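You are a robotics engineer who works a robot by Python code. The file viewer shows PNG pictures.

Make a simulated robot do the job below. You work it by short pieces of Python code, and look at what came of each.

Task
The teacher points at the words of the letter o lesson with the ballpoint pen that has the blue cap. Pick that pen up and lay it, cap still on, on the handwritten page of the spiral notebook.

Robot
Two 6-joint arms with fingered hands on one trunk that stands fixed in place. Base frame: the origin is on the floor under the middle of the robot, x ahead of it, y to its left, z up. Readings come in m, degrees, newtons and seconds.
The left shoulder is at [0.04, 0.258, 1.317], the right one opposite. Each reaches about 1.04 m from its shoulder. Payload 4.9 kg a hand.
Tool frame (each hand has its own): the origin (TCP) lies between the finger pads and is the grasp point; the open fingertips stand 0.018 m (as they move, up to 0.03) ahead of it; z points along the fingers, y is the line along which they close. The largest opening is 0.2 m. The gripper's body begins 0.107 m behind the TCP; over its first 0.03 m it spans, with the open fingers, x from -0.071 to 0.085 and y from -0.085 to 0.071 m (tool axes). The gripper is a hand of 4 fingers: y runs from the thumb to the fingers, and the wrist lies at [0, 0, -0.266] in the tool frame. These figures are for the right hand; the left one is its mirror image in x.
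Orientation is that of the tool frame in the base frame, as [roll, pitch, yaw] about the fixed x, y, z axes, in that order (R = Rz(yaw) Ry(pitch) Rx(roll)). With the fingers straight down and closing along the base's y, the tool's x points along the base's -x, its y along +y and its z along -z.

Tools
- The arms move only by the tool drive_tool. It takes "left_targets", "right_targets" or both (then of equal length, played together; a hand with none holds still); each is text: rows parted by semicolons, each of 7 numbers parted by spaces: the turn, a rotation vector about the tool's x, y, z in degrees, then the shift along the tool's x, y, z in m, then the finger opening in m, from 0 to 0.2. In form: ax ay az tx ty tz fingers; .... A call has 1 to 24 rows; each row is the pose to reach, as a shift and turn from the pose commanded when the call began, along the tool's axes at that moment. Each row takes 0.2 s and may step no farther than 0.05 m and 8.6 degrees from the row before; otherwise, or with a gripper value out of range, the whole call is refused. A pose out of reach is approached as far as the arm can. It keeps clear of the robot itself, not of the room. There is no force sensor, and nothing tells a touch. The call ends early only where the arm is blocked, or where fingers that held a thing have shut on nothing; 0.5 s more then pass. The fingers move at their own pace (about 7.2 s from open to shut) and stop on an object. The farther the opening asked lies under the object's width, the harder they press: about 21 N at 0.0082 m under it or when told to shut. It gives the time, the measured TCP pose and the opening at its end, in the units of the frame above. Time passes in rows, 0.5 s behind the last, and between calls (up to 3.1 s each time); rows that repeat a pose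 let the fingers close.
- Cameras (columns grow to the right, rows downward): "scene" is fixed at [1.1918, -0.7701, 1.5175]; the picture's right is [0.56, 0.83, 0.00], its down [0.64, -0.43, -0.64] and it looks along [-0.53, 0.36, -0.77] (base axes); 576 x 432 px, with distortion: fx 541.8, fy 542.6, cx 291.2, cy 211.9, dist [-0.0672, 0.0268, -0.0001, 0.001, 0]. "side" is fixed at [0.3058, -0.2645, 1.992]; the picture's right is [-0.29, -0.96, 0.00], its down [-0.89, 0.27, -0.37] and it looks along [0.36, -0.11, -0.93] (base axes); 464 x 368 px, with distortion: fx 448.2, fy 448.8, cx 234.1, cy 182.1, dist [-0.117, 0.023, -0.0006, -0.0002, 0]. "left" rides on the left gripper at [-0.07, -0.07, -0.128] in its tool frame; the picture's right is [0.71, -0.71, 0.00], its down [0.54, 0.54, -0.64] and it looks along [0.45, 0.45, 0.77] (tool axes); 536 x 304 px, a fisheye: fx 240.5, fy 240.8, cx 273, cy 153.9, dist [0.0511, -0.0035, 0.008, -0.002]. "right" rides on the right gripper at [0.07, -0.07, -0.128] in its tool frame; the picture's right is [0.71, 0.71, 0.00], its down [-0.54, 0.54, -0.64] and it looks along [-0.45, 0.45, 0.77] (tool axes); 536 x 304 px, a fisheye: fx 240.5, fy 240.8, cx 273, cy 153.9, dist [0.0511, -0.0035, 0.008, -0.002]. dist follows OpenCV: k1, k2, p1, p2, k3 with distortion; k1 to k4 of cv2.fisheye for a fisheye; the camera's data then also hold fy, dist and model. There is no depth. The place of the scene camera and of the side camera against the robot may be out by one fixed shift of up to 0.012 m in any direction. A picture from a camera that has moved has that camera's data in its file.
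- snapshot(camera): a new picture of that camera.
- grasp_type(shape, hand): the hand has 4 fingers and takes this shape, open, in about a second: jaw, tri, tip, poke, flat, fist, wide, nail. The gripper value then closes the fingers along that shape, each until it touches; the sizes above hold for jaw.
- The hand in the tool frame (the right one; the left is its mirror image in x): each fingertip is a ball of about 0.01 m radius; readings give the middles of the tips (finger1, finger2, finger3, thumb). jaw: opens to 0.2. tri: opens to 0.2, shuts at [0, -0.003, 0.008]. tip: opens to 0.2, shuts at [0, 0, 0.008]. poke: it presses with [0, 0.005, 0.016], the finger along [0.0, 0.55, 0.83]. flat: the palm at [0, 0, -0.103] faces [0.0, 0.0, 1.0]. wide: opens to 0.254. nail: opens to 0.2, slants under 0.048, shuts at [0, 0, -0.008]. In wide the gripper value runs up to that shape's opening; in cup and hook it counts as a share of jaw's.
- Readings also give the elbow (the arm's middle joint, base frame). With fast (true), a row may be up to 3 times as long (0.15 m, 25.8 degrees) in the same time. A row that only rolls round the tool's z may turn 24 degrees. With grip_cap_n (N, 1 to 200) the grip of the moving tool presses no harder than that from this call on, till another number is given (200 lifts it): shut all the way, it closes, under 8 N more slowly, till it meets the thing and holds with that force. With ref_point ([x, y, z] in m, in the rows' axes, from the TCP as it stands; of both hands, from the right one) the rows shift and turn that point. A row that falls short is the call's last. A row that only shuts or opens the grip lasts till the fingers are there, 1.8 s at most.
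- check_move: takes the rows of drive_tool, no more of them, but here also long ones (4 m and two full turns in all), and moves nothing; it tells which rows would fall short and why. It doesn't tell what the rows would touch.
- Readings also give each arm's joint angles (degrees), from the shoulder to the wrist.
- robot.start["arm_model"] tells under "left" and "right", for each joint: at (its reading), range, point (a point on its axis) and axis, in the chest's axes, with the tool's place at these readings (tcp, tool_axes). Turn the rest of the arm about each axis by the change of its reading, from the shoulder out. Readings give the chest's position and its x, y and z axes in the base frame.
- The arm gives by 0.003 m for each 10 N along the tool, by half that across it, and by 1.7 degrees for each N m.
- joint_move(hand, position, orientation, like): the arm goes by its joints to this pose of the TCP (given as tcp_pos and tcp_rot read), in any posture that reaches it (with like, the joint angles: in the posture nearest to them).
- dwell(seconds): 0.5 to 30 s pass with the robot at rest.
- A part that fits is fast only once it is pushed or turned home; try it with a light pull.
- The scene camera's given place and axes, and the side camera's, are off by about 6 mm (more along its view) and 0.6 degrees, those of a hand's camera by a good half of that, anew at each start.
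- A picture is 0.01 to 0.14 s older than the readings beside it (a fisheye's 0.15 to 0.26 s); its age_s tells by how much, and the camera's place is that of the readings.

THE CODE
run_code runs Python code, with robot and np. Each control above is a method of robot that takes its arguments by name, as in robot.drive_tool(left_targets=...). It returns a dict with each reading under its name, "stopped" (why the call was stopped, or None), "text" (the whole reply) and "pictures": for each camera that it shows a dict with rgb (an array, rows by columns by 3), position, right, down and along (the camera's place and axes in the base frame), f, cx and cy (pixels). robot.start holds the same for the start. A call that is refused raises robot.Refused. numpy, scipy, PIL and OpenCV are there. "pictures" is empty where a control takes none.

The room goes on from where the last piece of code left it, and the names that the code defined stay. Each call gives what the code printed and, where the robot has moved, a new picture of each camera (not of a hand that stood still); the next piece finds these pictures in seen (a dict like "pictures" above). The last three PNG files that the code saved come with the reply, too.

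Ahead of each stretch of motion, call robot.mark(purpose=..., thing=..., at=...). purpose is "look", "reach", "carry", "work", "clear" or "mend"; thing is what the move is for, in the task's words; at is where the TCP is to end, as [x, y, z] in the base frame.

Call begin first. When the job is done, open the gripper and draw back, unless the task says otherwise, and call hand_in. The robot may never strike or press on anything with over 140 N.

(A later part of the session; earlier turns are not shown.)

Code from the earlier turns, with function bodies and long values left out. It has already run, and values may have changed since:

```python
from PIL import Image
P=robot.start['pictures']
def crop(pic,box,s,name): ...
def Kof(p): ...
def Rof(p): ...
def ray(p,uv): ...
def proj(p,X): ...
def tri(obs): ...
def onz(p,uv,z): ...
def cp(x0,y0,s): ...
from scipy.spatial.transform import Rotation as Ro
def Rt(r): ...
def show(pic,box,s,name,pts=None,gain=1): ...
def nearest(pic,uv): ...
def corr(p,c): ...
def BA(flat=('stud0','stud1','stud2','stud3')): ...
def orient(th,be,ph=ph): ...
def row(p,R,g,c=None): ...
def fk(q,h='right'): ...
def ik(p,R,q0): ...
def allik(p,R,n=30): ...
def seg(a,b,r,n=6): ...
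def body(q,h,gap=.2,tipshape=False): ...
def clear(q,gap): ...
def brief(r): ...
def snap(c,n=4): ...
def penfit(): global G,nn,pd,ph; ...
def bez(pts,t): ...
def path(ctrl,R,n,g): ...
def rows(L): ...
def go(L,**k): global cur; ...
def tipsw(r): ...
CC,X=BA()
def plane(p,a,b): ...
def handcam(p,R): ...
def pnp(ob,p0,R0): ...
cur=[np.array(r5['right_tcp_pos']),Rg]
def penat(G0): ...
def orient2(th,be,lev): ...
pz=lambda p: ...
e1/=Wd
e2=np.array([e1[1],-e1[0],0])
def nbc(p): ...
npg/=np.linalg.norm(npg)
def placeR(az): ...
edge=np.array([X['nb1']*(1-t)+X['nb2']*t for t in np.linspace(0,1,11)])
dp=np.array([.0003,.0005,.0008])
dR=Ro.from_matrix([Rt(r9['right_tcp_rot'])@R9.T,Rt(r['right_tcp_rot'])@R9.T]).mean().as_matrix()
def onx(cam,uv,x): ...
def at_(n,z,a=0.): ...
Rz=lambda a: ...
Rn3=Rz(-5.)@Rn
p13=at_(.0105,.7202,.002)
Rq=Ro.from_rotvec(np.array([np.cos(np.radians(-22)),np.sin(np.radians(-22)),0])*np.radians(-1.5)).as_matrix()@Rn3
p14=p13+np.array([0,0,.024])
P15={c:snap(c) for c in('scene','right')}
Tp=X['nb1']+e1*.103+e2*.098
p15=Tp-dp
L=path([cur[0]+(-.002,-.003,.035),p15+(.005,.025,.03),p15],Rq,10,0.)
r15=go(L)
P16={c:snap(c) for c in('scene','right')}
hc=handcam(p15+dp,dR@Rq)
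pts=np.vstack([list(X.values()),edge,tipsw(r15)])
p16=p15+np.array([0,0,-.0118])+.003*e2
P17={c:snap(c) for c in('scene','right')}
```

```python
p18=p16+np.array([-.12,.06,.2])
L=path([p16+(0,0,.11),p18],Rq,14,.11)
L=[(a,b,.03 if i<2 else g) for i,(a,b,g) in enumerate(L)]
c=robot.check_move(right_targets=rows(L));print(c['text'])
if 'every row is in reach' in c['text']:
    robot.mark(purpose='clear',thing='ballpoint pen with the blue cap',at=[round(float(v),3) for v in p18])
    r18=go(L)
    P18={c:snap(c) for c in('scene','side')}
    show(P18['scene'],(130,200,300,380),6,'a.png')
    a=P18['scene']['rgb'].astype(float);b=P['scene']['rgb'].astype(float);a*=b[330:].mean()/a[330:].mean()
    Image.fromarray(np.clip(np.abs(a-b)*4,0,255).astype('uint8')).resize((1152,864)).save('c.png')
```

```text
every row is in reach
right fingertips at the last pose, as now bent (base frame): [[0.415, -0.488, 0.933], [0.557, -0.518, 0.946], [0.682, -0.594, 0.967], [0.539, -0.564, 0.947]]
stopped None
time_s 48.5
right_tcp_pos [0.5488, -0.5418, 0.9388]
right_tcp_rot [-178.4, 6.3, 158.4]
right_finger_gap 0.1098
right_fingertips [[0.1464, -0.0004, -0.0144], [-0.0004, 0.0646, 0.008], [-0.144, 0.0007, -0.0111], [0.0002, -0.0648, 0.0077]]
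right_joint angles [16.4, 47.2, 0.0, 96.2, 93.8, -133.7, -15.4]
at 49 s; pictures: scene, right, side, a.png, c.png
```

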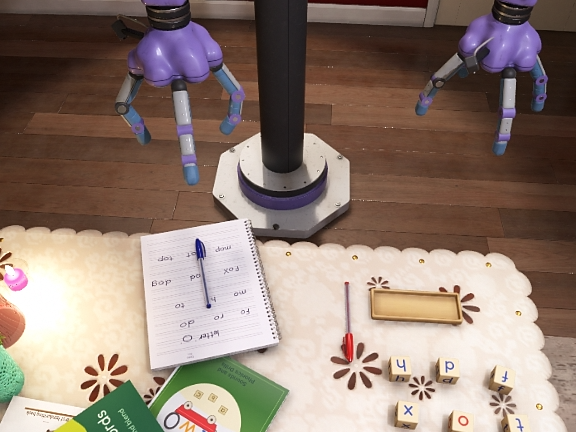

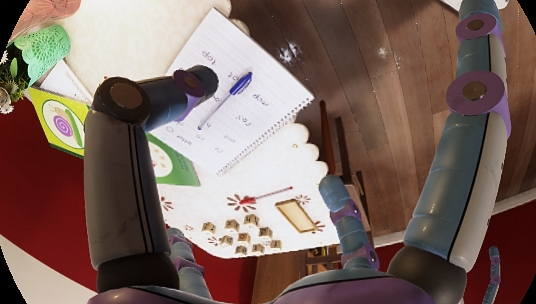

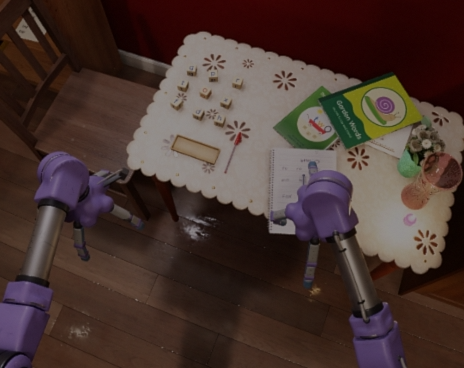

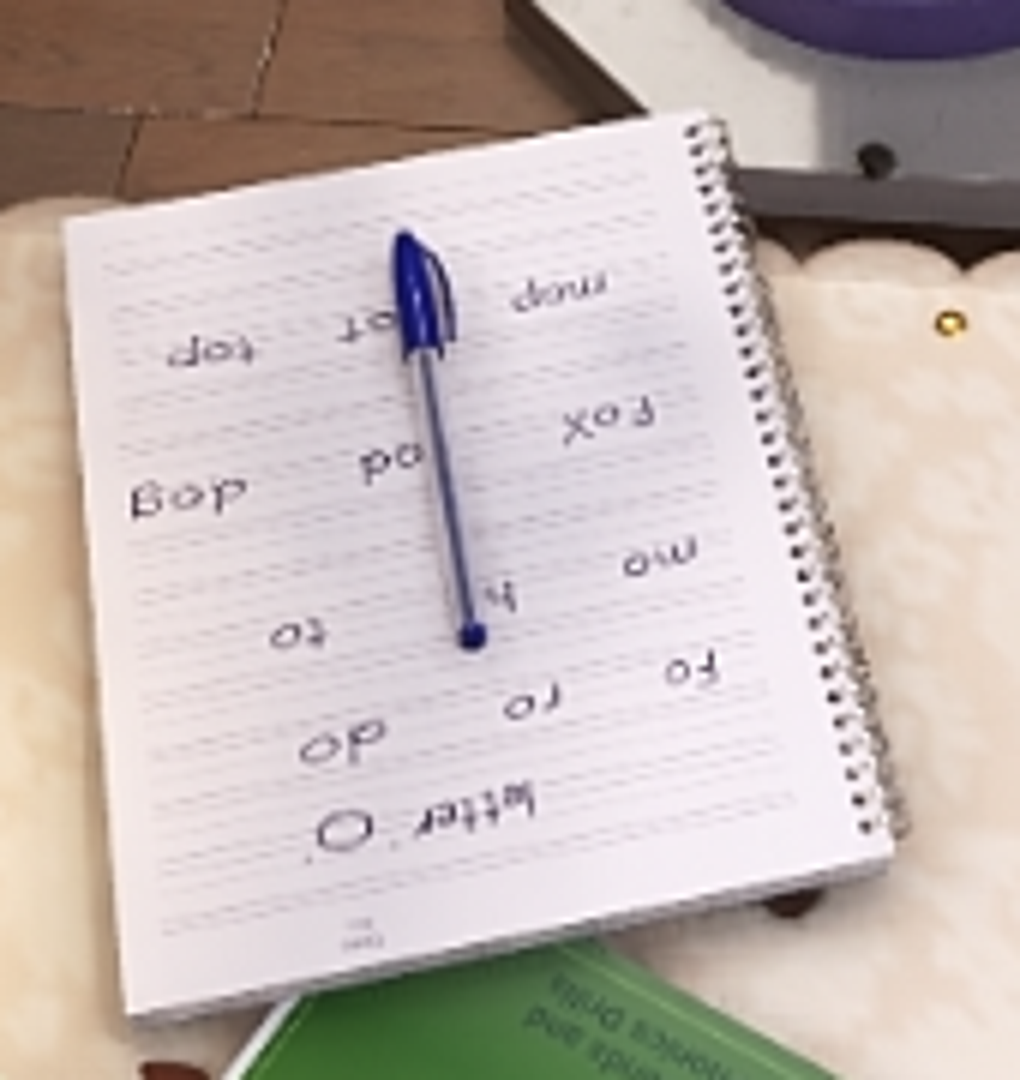

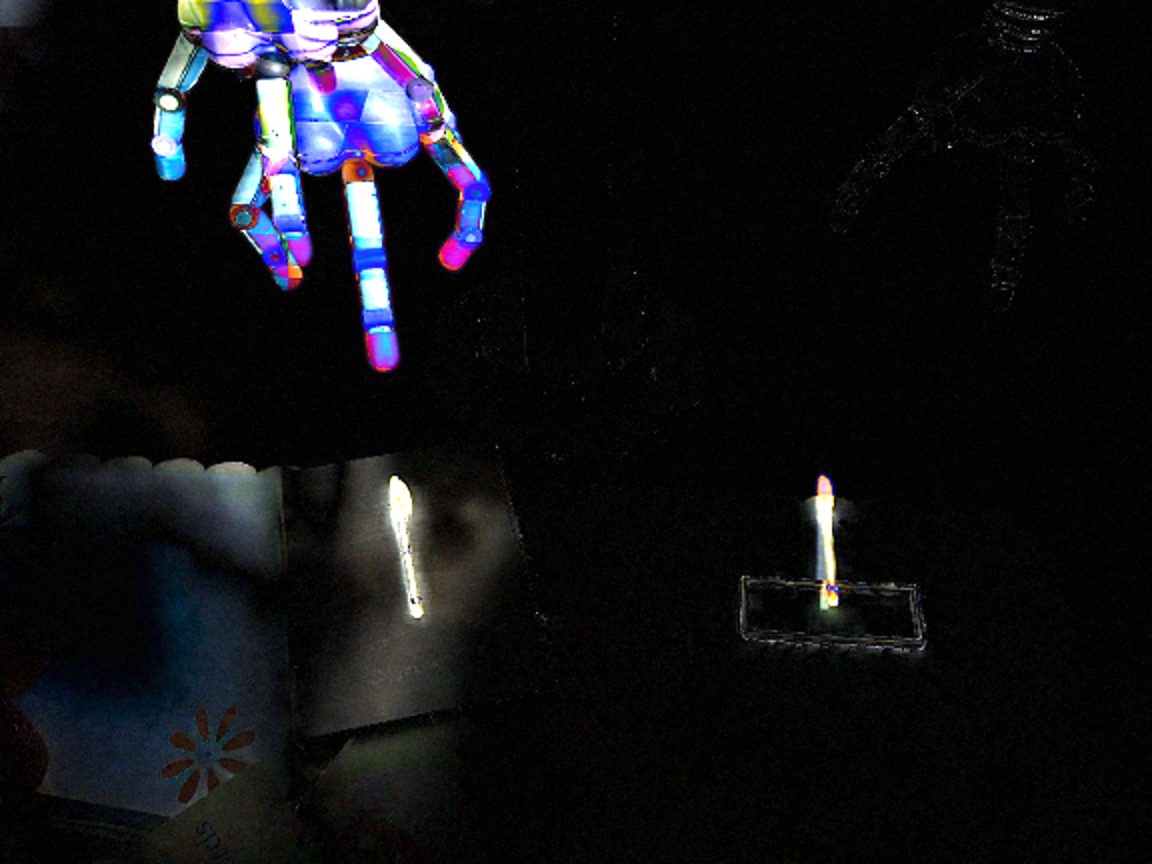

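Request:
hand_in()

```text
Handed in.
```

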